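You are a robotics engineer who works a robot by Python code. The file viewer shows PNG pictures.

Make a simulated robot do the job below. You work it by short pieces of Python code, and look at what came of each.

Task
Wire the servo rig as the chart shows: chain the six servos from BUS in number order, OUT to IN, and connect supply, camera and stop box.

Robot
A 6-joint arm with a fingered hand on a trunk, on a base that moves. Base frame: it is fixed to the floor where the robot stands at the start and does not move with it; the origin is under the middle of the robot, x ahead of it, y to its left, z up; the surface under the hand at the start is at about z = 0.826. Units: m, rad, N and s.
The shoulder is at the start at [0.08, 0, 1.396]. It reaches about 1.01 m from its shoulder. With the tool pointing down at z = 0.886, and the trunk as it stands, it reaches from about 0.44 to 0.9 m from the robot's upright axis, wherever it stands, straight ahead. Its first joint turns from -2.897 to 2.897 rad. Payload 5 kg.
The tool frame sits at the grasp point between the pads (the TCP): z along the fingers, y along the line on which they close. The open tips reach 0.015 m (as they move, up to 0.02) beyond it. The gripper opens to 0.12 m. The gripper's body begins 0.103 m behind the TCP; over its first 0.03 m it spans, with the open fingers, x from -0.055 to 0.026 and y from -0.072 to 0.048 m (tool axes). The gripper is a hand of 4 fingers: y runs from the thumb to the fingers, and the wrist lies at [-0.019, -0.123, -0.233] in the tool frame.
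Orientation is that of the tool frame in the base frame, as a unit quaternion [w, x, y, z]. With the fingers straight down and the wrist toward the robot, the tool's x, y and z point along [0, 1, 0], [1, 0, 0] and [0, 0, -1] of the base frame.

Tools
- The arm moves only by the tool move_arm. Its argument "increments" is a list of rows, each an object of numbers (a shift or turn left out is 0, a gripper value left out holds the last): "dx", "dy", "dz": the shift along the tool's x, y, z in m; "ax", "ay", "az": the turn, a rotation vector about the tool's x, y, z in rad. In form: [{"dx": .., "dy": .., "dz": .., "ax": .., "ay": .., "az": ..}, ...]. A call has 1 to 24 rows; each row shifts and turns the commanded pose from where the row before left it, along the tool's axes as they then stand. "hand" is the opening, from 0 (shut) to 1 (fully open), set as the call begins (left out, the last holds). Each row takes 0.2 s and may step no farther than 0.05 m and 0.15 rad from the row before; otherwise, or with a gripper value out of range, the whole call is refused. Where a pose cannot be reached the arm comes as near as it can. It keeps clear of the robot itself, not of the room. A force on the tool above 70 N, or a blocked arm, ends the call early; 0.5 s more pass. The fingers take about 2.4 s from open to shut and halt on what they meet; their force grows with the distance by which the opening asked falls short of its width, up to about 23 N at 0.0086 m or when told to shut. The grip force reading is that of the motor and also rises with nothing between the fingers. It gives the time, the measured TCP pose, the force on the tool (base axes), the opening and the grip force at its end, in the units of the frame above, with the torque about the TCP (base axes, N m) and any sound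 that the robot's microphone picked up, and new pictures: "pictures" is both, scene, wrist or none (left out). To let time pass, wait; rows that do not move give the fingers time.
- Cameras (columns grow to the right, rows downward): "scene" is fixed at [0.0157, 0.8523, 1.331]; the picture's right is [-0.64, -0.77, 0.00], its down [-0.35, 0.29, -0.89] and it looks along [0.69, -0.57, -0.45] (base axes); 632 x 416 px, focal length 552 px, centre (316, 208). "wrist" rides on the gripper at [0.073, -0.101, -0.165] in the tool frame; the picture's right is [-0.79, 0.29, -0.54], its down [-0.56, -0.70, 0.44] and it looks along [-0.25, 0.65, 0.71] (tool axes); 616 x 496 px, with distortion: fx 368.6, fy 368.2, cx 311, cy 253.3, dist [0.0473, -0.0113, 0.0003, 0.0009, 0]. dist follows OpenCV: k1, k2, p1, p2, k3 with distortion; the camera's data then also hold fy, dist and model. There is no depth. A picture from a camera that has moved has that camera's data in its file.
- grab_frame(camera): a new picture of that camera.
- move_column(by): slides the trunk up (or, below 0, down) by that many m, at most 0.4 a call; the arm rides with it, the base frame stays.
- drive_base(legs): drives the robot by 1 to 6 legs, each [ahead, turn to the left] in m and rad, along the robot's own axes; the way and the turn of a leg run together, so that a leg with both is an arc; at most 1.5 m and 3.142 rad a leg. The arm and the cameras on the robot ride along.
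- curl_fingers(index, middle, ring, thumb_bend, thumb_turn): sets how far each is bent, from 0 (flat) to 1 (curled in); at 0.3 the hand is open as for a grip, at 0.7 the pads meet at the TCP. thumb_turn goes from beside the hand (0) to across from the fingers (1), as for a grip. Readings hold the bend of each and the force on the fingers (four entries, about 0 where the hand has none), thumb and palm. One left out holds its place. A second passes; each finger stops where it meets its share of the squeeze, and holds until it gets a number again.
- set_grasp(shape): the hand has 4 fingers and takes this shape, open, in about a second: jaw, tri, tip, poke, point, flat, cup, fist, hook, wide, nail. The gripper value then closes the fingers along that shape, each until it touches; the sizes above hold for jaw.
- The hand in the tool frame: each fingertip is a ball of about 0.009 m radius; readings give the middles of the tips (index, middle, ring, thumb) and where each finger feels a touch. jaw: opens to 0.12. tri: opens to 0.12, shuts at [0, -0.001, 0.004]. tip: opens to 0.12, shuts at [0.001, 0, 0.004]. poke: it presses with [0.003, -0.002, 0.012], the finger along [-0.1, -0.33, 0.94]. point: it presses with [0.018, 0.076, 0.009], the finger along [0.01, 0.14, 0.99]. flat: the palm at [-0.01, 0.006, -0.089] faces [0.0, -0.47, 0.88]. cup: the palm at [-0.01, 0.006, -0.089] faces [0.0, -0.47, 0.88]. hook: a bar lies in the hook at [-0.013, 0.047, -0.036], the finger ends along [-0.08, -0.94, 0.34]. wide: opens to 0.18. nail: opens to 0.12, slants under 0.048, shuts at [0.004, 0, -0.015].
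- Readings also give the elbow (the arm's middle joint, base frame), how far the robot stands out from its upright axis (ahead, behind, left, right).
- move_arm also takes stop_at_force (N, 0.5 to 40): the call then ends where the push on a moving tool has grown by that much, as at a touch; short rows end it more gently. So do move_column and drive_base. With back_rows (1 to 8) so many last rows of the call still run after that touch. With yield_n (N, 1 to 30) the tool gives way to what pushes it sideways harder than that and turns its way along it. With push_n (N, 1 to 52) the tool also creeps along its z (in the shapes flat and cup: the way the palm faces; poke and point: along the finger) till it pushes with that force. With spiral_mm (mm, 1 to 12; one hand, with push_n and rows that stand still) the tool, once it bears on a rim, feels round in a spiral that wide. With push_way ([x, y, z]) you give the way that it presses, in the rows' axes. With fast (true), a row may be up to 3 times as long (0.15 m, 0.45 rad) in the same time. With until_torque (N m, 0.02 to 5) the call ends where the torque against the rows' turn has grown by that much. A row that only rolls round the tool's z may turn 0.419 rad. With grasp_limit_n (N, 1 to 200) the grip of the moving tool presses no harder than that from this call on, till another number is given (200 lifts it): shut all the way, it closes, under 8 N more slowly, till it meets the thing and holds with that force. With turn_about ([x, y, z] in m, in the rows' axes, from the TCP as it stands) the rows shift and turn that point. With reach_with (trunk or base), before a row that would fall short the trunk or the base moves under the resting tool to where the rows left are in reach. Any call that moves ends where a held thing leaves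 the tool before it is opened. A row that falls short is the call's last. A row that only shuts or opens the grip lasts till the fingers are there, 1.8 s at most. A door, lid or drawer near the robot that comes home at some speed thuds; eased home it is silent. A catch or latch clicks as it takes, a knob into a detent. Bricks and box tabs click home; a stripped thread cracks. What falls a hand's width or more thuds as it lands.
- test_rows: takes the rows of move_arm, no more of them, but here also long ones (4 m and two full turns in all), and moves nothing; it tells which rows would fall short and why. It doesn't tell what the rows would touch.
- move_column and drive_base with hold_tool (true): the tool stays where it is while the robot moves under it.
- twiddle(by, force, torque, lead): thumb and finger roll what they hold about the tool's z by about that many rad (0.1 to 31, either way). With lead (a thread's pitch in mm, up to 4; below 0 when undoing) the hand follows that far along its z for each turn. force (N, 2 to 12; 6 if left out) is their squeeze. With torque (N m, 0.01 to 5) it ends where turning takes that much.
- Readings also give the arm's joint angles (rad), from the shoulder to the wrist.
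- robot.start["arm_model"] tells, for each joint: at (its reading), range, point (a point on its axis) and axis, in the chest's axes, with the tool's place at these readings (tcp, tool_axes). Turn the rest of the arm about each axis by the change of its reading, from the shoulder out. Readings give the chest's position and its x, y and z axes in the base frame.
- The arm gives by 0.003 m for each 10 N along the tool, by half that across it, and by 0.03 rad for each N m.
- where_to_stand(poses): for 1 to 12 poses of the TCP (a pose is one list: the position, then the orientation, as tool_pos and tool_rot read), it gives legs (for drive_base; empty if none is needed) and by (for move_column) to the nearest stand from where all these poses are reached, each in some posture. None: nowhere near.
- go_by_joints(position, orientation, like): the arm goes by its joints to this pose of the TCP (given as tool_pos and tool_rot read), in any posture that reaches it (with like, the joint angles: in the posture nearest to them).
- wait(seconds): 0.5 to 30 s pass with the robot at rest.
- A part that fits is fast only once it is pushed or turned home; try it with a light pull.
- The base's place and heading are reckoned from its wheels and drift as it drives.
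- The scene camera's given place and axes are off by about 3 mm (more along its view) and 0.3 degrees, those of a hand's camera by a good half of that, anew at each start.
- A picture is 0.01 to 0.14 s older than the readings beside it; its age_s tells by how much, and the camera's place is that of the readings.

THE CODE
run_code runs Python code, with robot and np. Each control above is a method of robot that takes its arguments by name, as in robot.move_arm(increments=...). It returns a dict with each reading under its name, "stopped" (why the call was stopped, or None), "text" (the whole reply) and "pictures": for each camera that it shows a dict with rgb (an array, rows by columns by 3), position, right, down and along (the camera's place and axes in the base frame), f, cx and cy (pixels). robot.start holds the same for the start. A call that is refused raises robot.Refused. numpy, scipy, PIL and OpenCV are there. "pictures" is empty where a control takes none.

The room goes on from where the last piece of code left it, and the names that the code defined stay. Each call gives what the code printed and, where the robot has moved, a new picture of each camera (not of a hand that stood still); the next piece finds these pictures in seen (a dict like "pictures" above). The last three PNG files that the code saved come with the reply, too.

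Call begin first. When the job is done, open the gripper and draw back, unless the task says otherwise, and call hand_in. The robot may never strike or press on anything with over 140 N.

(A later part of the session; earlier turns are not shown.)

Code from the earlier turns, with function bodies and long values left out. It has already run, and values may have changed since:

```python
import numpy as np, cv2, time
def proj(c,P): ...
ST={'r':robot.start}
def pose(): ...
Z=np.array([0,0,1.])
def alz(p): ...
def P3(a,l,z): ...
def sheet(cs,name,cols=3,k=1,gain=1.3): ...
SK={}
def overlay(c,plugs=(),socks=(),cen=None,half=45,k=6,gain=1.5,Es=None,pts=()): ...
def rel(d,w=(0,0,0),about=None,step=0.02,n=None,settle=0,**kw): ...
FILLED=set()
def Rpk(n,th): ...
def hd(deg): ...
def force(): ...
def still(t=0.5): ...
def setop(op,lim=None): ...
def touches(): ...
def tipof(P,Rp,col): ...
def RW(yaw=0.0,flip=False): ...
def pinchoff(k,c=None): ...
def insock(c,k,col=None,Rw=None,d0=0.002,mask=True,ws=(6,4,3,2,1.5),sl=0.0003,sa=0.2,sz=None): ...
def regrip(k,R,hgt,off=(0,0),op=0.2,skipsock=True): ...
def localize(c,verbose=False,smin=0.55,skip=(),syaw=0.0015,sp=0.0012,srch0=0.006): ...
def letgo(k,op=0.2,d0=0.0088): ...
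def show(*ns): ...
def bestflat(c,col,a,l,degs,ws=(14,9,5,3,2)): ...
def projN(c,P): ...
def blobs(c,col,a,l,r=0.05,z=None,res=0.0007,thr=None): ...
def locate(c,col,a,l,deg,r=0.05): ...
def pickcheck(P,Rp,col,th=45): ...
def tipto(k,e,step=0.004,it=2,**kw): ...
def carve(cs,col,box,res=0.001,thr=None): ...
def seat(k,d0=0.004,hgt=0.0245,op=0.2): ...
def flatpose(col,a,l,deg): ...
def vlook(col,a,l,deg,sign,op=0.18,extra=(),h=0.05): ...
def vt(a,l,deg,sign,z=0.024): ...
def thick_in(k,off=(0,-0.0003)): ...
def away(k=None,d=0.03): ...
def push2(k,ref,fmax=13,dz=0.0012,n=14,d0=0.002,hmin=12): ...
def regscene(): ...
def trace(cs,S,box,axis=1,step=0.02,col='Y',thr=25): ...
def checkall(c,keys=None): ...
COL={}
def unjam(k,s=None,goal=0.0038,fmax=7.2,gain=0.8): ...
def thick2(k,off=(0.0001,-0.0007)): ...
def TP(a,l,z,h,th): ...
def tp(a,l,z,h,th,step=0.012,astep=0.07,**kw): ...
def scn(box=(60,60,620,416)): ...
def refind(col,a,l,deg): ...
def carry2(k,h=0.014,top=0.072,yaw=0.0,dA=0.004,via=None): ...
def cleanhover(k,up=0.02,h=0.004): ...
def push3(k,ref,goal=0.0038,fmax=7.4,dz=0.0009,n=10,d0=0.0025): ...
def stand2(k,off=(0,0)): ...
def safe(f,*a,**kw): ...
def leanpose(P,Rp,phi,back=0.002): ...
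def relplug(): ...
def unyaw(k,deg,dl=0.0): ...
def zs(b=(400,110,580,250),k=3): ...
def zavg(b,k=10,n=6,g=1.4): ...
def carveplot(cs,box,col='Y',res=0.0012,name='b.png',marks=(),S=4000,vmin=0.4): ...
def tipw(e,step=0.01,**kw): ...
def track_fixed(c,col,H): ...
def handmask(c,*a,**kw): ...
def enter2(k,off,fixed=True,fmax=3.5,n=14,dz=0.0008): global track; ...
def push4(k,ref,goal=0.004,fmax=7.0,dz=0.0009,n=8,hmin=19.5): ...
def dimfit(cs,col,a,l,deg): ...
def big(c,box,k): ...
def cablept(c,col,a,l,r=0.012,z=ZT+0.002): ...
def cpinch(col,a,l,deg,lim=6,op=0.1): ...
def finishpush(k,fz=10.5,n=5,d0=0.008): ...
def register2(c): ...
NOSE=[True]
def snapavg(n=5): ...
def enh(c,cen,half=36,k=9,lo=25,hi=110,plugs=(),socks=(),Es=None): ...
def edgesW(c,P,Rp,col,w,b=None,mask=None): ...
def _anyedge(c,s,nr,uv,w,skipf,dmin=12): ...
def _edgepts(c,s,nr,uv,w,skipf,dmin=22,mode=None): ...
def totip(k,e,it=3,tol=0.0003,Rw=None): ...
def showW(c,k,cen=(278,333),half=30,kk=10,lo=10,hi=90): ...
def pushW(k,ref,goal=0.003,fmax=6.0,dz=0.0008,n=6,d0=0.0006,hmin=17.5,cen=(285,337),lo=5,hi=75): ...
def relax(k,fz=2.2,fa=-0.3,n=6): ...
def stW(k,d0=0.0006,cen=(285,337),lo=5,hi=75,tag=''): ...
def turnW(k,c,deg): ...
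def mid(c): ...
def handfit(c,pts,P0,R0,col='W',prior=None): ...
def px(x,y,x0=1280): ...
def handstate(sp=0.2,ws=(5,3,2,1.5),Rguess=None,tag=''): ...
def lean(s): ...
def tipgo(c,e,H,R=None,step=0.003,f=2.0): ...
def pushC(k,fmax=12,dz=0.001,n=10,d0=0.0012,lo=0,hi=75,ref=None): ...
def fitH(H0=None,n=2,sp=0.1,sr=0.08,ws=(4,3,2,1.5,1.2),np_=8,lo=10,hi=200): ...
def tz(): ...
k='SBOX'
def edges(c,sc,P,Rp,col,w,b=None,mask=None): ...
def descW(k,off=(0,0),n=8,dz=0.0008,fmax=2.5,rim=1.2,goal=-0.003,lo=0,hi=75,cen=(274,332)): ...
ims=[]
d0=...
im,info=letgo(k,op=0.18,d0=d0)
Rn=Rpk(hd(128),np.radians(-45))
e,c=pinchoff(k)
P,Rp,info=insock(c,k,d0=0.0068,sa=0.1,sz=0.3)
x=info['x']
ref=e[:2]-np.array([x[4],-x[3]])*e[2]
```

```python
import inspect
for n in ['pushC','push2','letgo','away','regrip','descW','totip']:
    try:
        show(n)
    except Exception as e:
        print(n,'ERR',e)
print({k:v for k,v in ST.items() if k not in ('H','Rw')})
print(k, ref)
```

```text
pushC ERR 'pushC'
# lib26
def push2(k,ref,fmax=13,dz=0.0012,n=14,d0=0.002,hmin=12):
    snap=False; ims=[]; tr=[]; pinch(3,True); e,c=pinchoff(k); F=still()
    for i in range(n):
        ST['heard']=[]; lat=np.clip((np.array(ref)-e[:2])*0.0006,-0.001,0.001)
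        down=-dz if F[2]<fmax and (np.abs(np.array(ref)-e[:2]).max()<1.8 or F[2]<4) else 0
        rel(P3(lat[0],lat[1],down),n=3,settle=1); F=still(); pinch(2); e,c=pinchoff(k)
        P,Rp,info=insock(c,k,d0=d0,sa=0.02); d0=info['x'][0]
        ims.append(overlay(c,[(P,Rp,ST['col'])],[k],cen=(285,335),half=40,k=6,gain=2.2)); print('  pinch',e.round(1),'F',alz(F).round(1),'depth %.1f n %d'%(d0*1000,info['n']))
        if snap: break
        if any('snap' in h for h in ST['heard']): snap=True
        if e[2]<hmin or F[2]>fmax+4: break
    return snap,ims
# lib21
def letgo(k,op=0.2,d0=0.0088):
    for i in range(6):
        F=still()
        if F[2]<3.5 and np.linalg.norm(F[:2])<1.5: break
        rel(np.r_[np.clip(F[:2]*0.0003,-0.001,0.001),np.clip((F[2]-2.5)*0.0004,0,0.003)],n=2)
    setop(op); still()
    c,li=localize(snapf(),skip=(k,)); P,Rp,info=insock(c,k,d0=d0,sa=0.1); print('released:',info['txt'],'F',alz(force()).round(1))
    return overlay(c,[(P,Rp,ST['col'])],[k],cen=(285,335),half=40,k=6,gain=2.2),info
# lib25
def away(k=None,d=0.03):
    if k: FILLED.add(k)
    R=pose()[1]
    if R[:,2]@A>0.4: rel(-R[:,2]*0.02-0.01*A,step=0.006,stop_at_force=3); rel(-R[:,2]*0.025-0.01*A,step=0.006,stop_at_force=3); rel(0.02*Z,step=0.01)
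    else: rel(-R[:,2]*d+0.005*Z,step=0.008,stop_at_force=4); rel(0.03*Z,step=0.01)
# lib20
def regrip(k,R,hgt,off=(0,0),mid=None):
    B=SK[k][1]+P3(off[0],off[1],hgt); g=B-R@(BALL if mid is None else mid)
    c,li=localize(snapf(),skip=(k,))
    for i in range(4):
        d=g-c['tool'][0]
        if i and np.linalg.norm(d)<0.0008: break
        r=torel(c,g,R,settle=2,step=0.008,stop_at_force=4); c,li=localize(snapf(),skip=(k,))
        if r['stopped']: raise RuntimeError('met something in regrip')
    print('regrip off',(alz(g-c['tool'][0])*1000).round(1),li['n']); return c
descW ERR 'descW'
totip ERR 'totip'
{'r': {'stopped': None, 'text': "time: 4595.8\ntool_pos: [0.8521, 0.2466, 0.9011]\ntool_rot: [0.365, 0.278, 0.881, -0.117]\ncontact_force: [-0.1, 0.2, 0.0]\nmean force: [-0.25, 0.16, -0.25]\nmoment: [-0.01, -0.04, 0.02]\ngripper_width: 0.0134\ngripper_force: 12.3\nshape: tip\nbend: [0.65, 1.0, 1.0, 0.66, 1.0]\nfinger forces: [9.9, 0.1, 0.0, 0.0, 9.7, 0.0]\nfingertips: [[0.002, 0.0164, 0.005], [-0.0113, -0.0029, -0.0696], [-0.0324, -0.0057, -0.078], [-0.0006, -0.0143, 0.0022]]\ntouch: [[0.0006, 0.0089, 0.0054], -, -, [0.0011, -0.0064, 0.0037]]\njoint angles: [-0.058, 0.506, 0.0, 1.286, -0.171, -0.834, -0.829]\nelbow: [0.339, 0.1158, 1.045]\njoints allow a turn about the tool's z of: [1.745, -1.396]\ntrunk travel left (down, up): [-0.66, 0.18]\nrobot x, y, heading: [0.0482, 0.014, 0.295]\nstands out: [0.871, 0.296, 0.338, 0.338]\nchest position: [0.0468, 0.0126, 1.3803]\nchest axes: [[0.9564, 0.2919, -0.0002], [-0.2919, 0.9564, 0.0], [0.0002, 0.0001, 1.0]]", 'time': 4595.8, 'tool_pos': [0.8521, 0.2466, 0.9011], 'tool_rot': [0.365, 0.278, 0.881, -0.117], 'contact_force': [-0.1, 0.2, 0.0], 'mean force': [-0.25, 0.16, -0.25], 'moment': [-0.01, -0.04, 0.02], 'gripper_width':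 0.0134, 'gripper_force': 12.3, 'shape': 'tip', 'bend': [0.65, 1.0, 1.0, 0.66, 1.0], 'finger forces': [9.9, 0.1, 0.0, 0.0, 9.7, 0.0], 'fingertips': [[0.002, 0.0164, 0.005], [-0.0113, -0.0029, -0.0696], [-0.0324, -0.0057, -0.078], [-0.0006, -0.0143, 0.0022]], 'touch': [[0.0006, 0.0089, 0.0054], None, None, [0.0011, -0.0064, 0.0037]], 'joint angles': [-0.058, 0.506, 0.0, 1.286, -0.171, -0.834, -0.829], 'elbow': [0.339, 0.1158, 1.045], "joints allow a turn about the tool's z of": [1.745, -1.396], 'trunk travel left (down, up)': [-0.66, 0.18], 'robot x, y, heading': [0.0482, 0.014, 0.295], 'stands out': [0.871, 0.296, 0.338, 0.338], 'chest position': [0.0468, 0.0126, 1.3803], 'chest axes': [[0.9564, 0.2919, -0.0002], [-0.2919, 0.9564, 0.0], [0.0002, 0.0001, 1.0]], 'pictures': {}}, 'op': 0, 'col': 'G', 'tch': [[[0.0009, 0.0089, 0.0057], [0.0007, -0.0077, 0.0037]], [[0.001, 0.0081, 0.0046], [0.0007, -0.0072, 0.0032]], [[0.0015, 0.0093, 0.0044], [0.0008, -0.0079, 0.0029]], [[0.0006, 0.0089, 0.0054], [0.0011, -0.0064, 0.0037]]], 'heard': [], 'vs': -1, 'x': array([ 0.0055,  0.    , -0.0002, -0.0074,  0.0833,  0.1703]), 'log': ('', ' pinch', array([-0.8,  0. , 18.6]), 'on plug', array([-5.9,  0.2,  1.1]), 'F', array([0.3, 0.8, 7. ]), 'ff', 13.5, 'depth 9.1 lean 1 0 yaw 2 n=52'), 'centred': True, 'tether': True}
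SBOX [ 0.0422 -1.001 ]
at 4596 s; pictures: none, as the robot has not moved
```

```python
import dis
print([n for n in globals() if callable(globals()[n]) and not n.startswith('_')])
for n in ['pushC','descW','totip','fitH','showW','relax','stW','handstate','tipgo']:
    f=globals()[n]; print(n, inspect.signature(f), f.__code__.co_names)
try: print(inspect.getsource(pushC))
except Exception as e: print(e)
for n in ['pinch','pinchoff','still','rel','insock','push3','finishpush']:
    try: show(n)
    except Exception as e: print(n,'ERR',e)
```

```text
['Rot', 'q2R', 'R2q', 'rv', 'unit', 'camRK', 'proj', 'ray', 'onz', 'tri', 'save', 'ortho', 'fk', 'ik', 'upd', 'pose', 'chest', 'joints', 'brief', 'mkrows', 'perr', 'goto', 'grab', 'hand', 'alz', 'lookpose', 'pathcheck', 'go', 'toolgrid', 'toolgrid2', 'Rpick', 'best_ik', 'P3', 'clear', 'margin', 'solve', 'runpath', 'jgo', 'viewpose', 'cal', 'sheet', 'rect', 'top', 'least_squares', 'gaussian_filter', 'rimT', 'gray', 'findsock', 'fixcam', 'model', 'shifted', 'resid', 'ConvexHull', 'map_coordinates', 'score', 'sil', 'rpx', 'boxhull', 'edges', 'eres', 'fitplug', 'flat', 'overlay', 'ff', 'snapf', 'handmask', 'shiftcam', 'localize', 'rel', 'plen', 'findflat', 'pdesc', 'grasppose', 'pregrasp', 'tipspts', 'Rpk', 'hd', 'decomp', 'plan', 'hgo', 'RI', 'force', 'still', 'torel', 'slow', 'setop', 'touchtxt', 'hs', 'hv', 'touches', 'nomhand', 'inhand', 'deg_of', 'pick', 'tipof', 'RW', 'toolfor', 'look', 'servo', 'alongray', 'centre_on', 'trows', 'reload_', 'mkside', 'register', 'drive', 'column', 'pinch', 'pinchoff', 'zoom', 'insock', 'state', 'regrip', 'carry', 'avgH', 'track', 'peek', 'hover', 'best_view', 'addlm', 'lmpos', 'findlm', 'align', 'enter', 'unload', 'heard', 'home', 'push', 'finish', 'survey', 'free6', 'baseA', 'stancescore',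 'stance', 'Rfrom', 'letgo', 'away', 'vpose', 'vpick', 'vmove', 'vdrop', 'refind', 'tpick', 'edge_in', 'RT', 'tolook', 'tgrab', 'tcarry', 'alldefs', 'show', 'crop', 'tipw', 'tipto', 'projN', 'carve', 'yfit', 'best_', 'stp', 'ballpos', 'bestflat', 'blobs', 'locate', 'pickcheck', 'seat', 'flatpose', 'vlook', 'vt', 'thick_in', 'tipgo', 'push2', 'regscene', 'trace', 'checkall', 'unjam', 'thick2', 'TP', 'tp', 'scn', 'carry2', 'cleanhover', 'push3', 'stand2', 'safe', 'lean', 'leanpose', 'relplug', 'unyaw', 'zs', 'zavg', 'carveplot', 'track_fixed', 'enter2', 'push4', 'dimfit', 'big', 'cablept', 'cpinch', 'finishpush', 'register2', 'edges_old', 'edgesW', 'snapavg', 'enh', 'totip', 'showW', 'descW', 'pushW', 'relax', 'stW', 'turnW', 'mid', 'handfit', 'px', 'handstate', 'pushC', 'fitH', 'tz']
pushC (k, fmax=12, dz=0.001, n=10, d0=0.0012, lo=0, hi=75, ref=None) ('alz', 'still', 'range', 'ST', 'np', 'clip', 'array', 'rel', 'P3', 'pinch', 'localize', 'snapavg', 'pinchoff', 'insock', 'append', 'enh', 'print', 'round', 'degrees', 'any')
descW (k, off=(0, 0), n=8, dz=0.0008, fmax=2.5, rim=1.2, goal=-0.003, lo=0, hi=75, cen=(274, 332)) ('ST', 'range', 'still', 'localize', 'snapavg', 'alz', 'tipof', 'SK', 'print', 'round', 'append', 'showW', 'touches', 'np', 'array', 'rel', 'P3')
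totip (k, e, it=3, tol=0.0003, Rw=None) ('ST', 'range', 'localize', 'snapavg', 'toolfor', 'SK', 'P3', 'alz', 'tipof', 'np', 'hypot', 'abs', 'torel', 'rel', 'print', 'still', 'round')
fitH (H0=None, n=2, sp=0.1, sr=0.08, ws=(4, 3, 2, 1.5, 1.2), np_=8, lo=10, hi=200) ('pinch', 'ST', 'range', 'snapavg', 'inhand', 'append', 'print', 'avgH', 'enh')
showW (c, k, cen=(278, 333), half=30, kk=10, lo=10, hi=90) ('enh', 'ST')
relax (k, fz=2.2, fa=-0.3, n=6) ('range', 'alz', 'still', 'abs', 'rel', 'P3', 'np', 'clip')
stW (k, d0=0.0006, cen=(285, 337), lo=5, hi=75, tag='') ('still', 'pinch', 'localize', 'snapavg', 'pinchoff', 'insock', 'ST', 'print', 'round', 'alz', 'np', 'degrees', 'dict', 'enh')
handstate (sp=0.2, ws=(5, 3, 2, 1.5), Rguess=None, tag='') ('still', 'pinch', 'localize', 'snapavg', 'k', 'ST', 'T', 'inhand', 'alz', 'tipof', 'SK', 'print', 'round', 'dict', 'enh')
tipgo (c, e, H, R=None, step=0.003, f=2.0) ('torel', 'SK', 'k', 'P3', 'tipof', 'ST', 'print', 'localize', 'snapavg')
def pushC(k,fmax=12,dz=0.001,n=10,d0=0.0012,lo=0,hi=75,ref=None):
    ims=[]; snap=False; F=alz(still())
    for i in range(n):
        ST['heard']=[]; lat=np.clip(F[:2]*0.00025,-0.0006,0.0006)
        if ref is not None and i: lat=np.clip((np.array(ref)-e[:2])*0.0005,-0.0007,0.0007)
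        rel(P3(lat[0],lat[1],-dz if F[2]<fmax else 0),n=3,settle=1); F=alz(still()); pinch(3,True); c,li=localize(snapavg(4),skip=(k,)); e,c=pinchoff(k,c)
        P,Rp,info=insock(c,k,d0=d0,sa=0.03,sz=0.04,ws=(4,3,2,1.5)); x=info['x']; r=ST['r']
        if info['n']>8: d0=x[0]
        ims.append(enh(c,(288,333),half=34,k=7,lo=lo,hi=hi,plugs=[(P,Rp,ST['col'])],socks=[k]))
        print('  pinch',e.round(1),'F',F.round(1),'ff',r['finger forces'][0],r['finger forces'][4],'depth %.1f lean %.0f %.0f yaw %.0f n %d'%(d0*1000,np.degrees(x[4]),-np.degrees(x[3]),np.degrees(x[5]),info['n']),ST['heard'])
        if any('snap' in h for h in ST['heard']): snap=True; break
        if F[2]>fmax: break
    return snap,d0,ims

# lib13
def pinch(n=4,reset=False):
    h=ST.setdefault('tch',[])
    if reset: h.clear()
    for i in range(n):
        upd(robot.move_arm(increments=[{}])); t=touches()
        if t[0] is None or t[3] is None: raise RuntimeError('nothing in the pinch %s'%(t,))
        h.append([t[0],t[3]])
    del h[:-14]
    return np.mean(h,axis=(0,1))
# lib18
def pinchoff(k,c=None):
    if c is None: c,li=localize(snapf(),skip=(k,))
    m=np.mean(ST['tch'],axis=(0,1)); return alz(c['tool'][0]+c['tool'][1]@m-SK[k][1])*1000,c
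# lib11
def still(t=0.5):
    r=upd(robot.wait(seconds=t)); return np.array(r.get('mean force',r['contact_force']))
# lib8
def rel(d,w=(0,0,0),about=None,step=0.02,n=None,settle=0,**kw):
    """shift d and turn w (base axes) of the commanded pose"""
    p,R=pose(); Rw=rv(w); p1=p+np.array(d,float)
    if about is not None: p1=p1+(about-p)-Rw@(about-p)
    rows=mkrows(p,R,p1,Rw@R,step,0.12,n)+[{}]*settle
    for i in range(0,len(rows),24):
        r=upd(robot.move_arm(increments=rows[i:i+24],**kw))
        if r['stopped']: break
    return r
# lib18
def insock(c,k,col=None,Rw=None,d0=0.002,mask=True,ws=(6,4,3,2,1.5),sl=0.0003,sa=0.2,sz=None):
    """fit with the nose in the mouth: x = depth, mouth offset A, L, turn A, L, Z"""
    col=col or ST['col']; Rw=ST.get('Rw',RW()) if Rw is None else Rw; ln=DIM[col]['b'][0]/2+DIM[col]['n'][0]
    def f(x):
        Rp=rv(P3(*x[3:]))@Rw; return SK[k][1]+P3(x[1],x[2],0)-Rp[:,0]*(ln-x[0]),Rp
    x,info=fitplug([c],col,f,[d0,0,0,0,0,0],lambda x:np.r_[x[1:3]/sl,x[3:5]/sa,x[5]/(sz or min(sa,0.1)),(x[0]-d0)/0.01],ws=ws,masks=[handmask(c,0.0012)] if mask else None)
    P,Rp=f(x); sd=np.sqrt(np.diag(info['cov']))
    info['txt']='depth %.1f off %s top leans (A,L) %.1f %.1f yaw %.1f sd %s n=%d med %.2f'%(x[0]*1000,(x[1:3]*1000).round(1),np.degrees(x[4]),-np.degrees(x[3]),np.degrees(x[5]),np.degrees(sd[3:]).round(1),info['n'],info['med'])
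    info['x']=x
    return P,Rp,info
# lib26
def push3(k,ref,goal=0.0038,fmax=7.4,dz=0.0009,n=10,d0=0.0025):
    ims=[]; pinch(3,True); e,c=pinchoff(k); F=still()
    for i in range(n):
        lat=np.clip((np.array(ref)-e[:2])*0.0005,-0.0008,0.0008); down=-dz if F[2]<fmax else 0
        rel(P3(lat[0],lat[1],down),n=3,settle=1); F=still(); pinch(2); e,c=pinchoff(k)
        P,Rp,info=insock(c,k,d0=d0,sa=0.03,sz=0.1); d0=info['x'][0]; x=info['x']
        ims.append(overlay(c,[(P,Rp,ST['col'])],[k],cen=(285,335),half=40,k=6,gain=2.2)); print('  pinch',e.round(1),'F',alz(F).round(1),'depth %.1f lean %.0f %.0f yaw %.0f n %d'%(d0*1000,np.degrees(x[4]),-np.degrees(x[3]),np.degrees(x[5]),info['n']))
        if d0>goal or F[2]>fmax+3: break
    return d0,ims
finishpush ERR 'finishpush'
at 4596 s; pictures: none, as the robot has not moved
```

```python
snap,d0,ims=pushC(k,fmax=12,n=10,d0=0.0065,ref=ref,hi=130)
print(snap,d0); sheet(ims[-8:],'a.png',4)
```

```text
pinch [ 0.9  0.8 23.9] F [1.  0.2 2.4] ff 10.3 9.4 depth 6.8 lean 1 2 yaw 2 n 46 []
  pinch [ 1.2 -0.2 24.2] F [1.4 0.9 2.7] ff 10.8 9.2 depth 6.8 lean 1 1 yaw 2 n 47 []
  pinch [ 0.5  0.1 24. ] F [1.5 0.7 4.1] ff 11.1 9.3 depth 7.6 lean 1 1 yaw 1 n 46 []
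  pinch [-0.7 -0.8 23.1] F [2.3 0.8 3.8] ff 11.8 9.5 depth 8.0 lean -1 -2 yaw 1 n 47 []
  pinch [ 0.5 -1.  22.4] F [1.8 0.8 5.4] ff 11.6 9.4 depth 8.4 lean -0 -1 yaw 2 n 47 []
  pinch [ 0.1 -1.1 22.2] F [2.2 1.  6.5] ff 11.7 9.3 depth 8.7 lean -0 -1 yaw 2 n 47 []
  pinch [-0.  -0.7 21.8] F [2.  0.9 7.1] ff 11.8 9.3 depth 9.0 lean -0 -1 yaw 2 n 47 []
  pinch [ 0.1 -1.1 21.5] F [1.6 0.5 8.1] ff 10.8 9.6 depth 9.4 lean 0 -1 yaw 2 n 47 []
  pinch [ 0.  -1.  21.2] F [1.3 0.2 8.4] ff 11.5 10.6 depth 9.5 lean -0 -1 yaw 2 n 47 []
  pinch [ 0.4 -0.7 19.5] F [ 0.1 -0.1  9.1] ff 11.0 9.8 depth 11.2 lean 0 -1 yaw 1 n 47 []
False 0.011170155301715275
at 4620 s; pictures: scene, wrist, a.png
```

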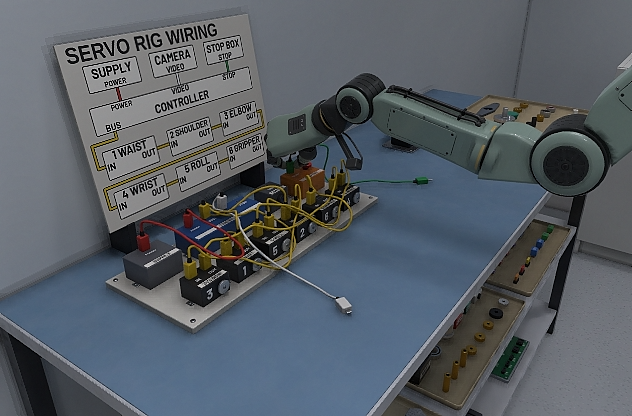

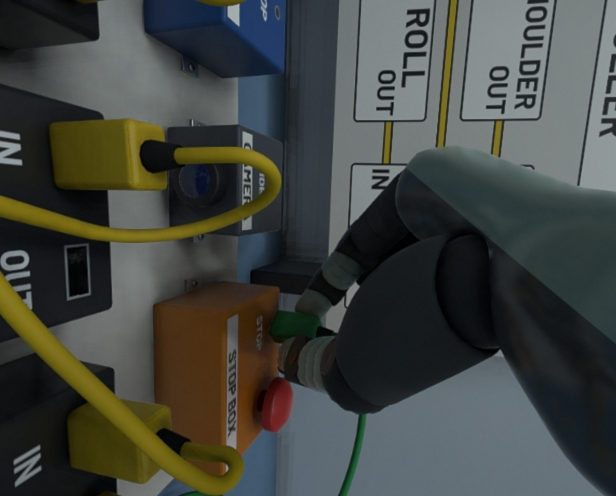

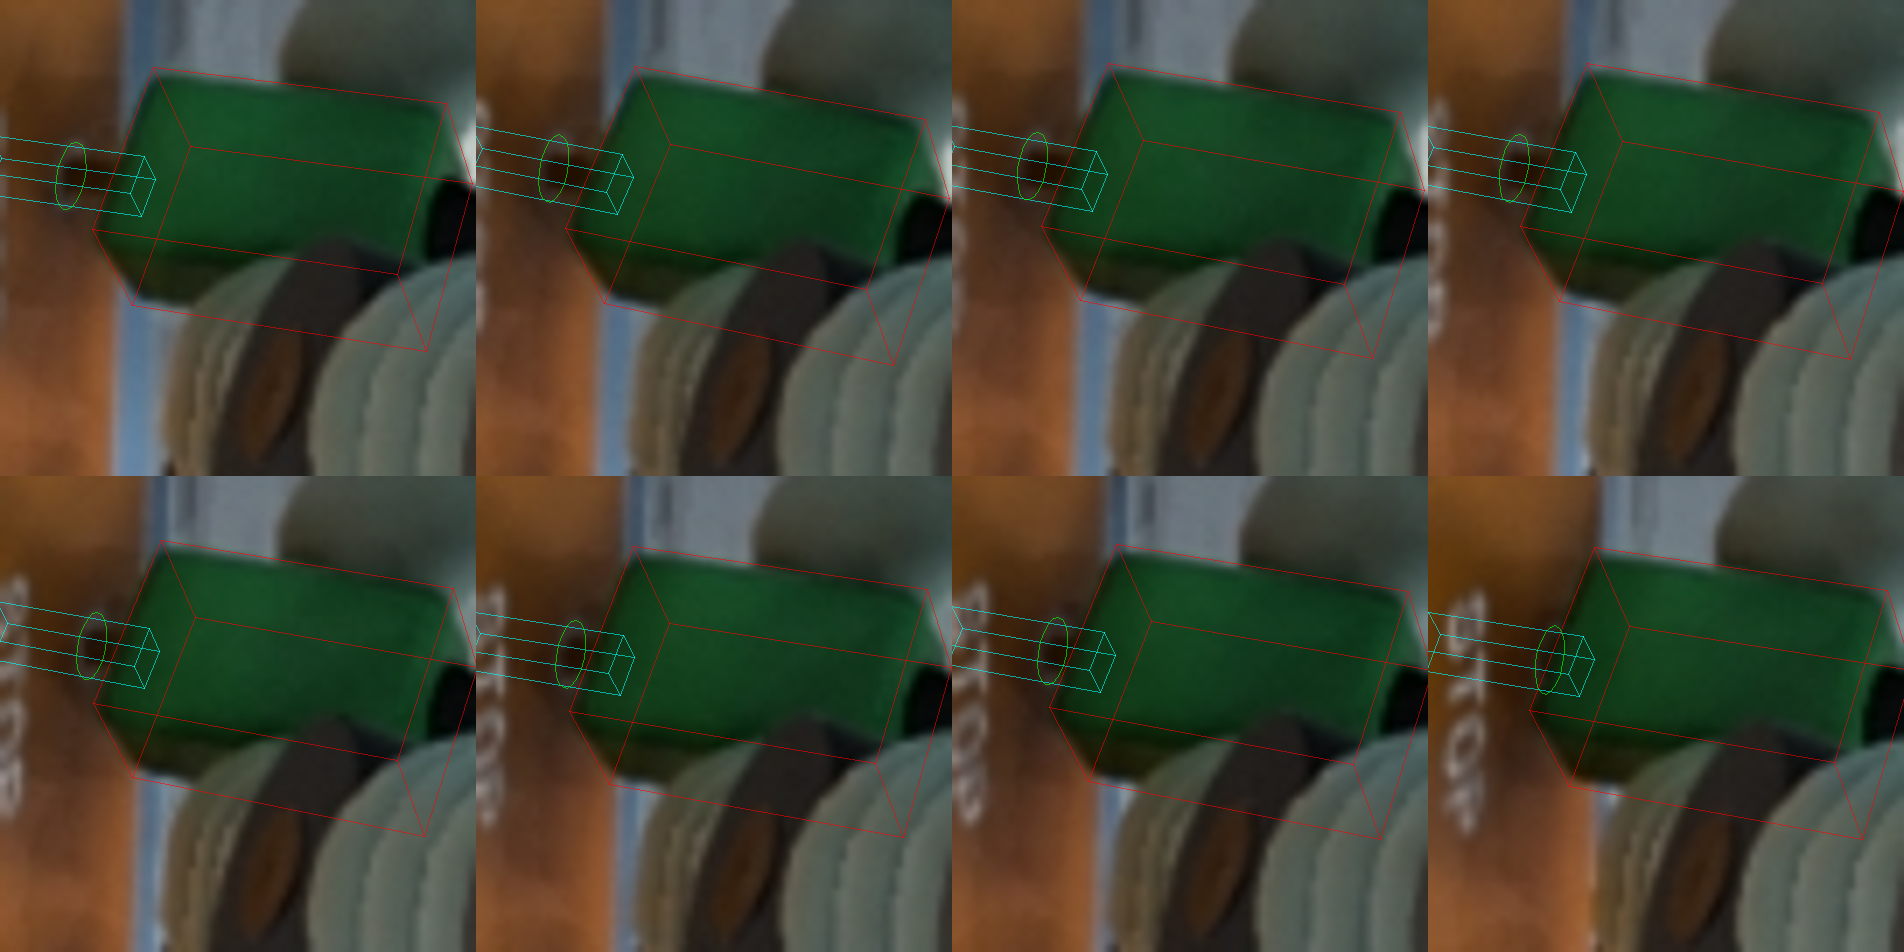

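```python
snap,d0,ims=pushC(k,fmax=13,n=7,d0=d0,ref=ref,hi=130)
print(snap,d0,ST['r']['touch']); sheet(ims[-8:],'a.png',4)
```

```text
>> heard: snap
  pinch [ 1.2 -0.6 17.9] F [ 0.7 -0.   6.5] ff 10.6 10.0 depth 12.2 lean 0 -0 yaw 1 n 46 ['heard: snap']
True 0.012172016938328145 [[0.0012, 0.0094, 0.0043], None, None, [0.001, -0.0063, 0.003]]
at 4623 s; pictures: scene, wrist, a.png
```

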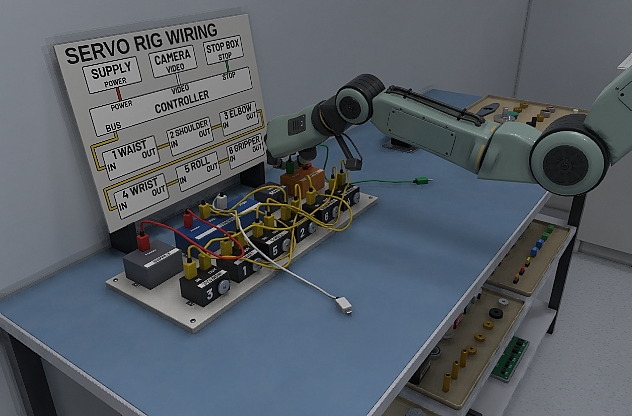

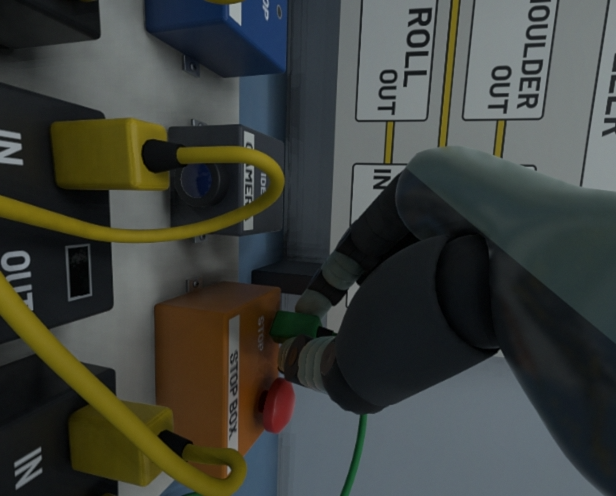

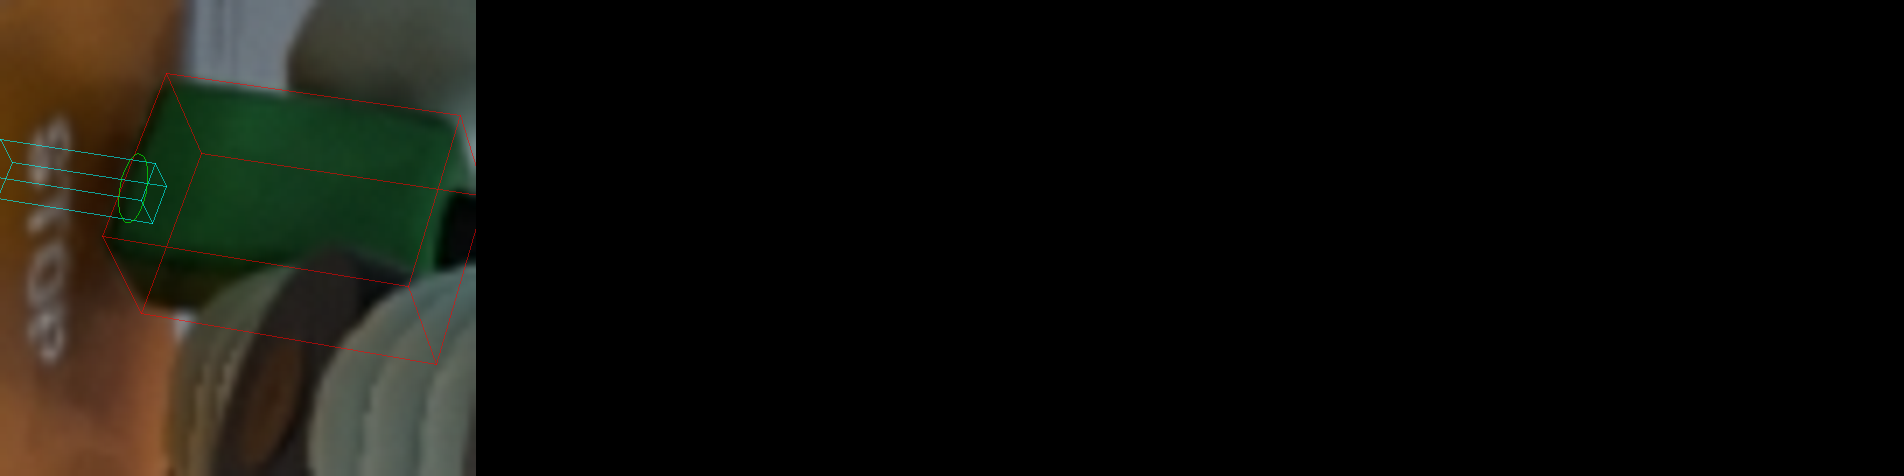

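```python
snap,d0,ims=pushC(k,fmax=10,n=4,d0=d0,ref=ref,hi=130)
print(snap,d0,ST['r']['touch']); sheet(ims[-8:],'a.png',4)
```

```text
pinch [ 0.6 -0.4 17.7] F [0.9 0.7 6.7] ff 11.2 9.7 depth 13.1 lean 1 -1 yaw 2 n 45 []
  pinch [ 0.8 -1.  16.8] F [1.3 1.5 8. ] ff 11.6 9.9 depth 13.3 lean 0 -1 yaw 1 n 45 []
  pinch [ 0.4 -0.5 16.4] F [1.5 1.3 9.3] ff 11.7 9.8 depth 13.4 lean 1 -0 yaw 2 n 44 []
  pinch [ 0.9 -0.9 16.4] F [ 1.2  1.1 10.4] ff 11.9 10.1 depth 13.5 lean 1 -0 yaw 1 n 45 []
False 0.013454202839081822 [[0.0006, 0.0085, 0.0048], None, None, [-0.0003, -0.0077, 0.002]]
at 4633 s; pictures: scene, wrist, a.png
```

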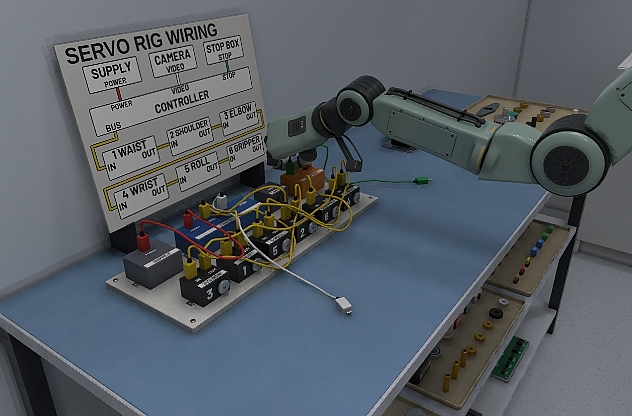

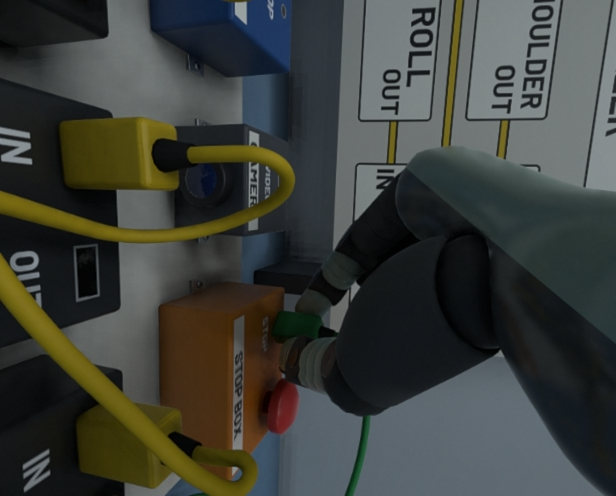

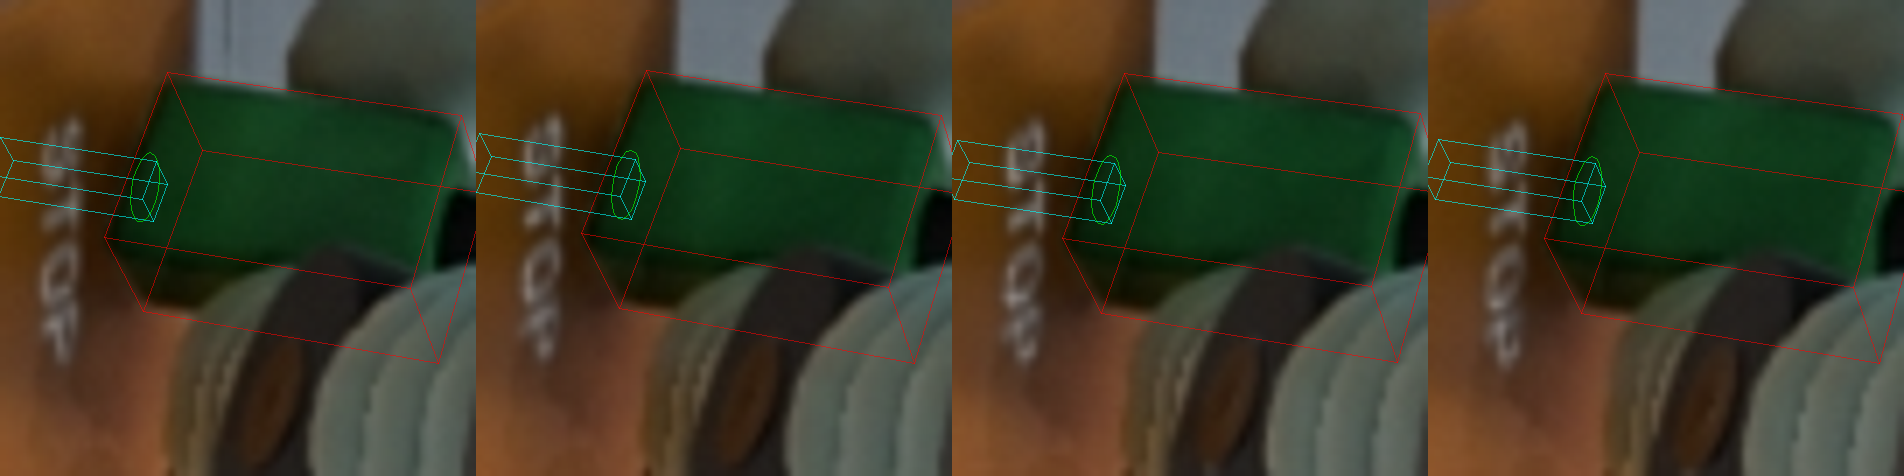

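```python
im,info=letgo(k,op=0.16,d0=0.0135)
print(ST['r']['touch'],ST['r']['finger forces'], still())
R=pose()[1]
print(alz(R[:,2]),alz(R[:,1]))
r=rel(-R[:,2]*0.008+0.003*Z,step=0.003,stop_at_force=2.5); print(r['stopped'],r['touch'])
sheet([im],'a.png',1)
```

```text
released: depth 13.5 off [ 0.  -0.1] top leans (A,L) 3.7 -1.2 yaw 2.8 sd [0.9 2.2 3.2] n=45 med 0.08 F [ 0.2  1.  -0. ]
[[0.0016, 0.0084, 0.0052], None, None, [0.0014, -0.0069, 0.0018]] [0.9, 0.1, 0.1, 0.1, 0.5, 0.0] [ 0.11  0.71 -0.21]
[ 0.4355 -0.5546 -0.709 ] [0.7884 0.6152 0.003 ]
STOPPED: stopped in row 2: the force on the tool changed by as much as was asked; th
Traceback (most recent call last):
  File "code434", line 6, in <module>
    r=rel(-R[:,2]*0.008+0.003*Z,step=0.003,stop_at_force=2.5); print(r['stopped'],r['touch'])
                                                                                  ~^^^^^^^^^
KeyError: 'touch'
at 4640 s; pictures: scene, wrist
```

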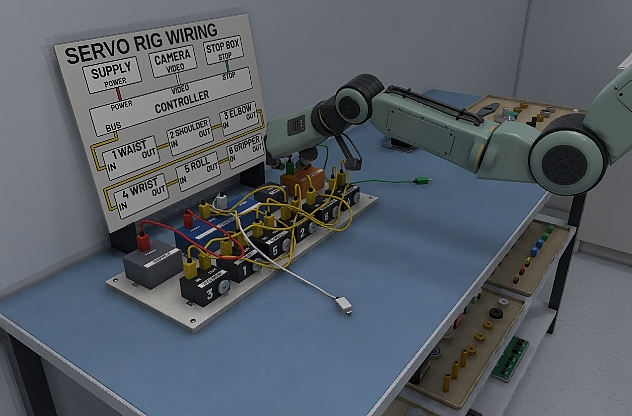

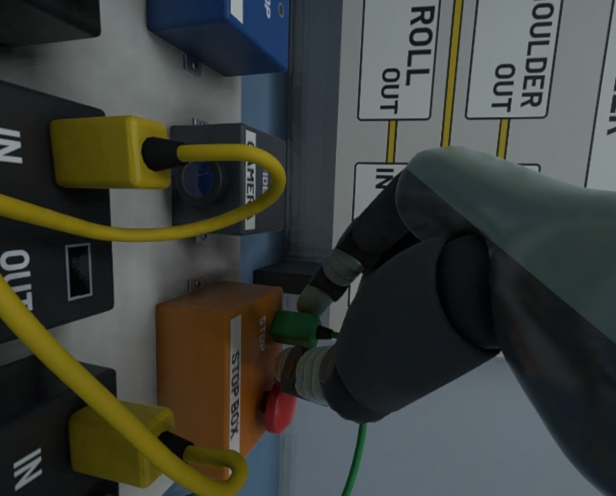

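```python
F=still(); print(alz(F)); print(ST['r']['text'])
c,li=localize(snapavg(4),skip=(k,)); P,Rp,info=insock(c,k,d0=0.0135,sa=0.1); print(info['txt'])
sheet([enh(c,(288,350),half=70,k=6,lo=0,hi=130,plugs=[(P,Rp,'G')],socks=[k])],'a.png',1)
show('setop')
```

```text
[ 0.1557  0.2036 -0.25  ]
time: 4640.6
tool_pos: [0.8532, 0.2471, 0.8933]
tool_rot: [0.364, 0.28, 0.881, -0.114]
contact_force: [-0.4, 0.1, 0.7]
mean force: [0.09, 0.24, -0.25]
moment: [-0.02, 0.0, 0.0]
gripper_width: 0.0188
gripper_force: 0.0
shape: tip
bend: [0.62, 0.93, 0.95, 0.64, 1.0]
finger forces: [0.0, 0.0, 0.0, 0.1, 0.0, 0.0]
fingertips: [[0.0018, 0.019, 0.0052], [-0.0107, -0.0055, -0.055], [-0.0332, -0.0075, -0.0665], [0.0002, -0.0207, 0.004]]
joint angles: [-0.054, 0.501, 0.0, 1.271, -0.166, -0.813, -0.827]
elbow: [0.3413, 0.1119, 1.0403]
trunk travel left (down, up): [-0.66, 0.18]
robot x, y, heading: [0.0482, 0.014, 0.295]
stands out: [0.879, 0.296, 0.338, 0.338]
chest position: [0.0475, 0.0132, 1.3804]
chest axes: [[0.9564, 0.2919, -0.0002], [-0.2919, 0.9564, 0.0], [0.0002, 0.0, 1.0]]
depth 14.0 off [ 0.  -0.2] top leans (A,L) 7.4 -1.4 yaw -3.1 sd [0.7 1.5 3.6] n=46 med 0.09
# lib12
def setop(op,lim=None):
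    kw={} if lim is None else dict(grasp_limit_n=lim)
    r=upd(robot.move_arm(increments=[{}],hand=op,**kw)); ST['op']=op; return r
at 4641 s; pictures: scene, wrist, a.png
```

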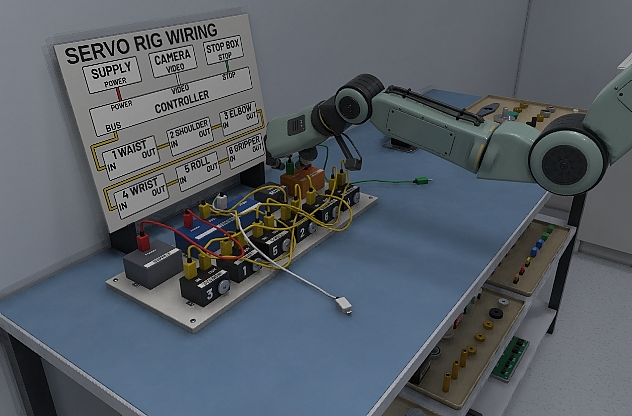

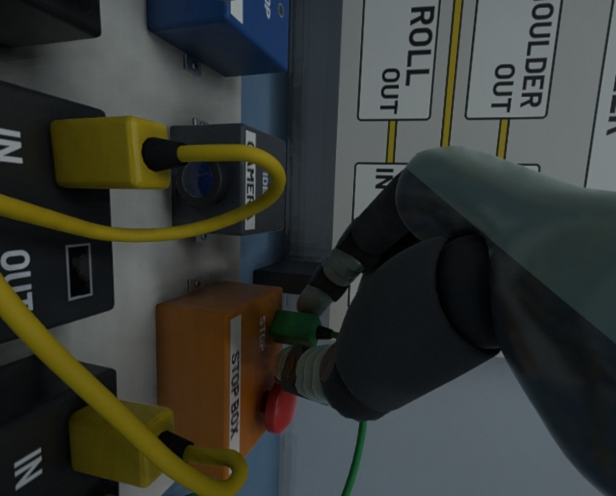

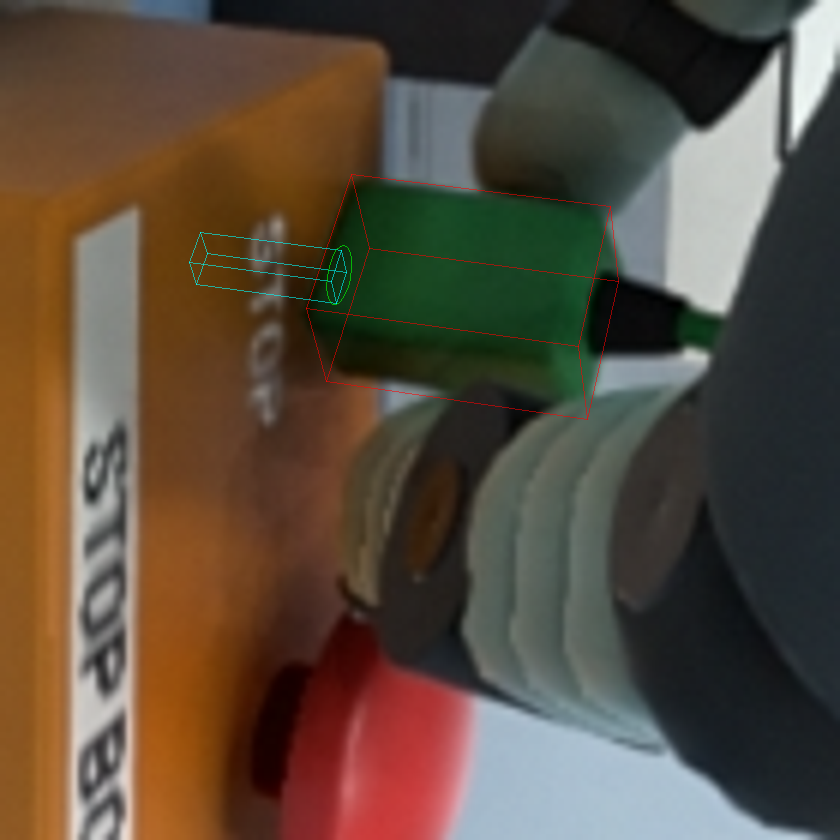

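```python
R=pose()[1]
r=rel(-R[:,2]*0.010+0.003*Z,step=0.003,stop_at_force=3); print(r['stopped'],r.get('touch'))
if not r['stopped']:
    r=rel(-R[:,2]*0.025,step=0.005,stop_at_force=3); print(r['stopped'],r.get('touch'))
FILLED.add('SBOX'); COL['SBOX']='G'; ST['centred']=False; ST['tether']=False
c,li=localize(snapavg(4),skip=(k,)); P,Rp,info=insock(c,k,d0=0.0135,sa=0.1); print(info['txt'])
sheet([enh(c,proj(c,SK[k][1]),half=60,k=6,lo=0,hi=130,plugs=[(P,Rp,'G')],socks=[k])],'a.png',1)
```

```text
None None
None None
depth 13.6 off [ 0.  -0.1] top leans (A,L) 1.8 -0.6 yaw 4.6 sd [1.2 2.2 1.2] n=62 med 0.08
at 4643 s; pictures: scene, wrist, a.png
```

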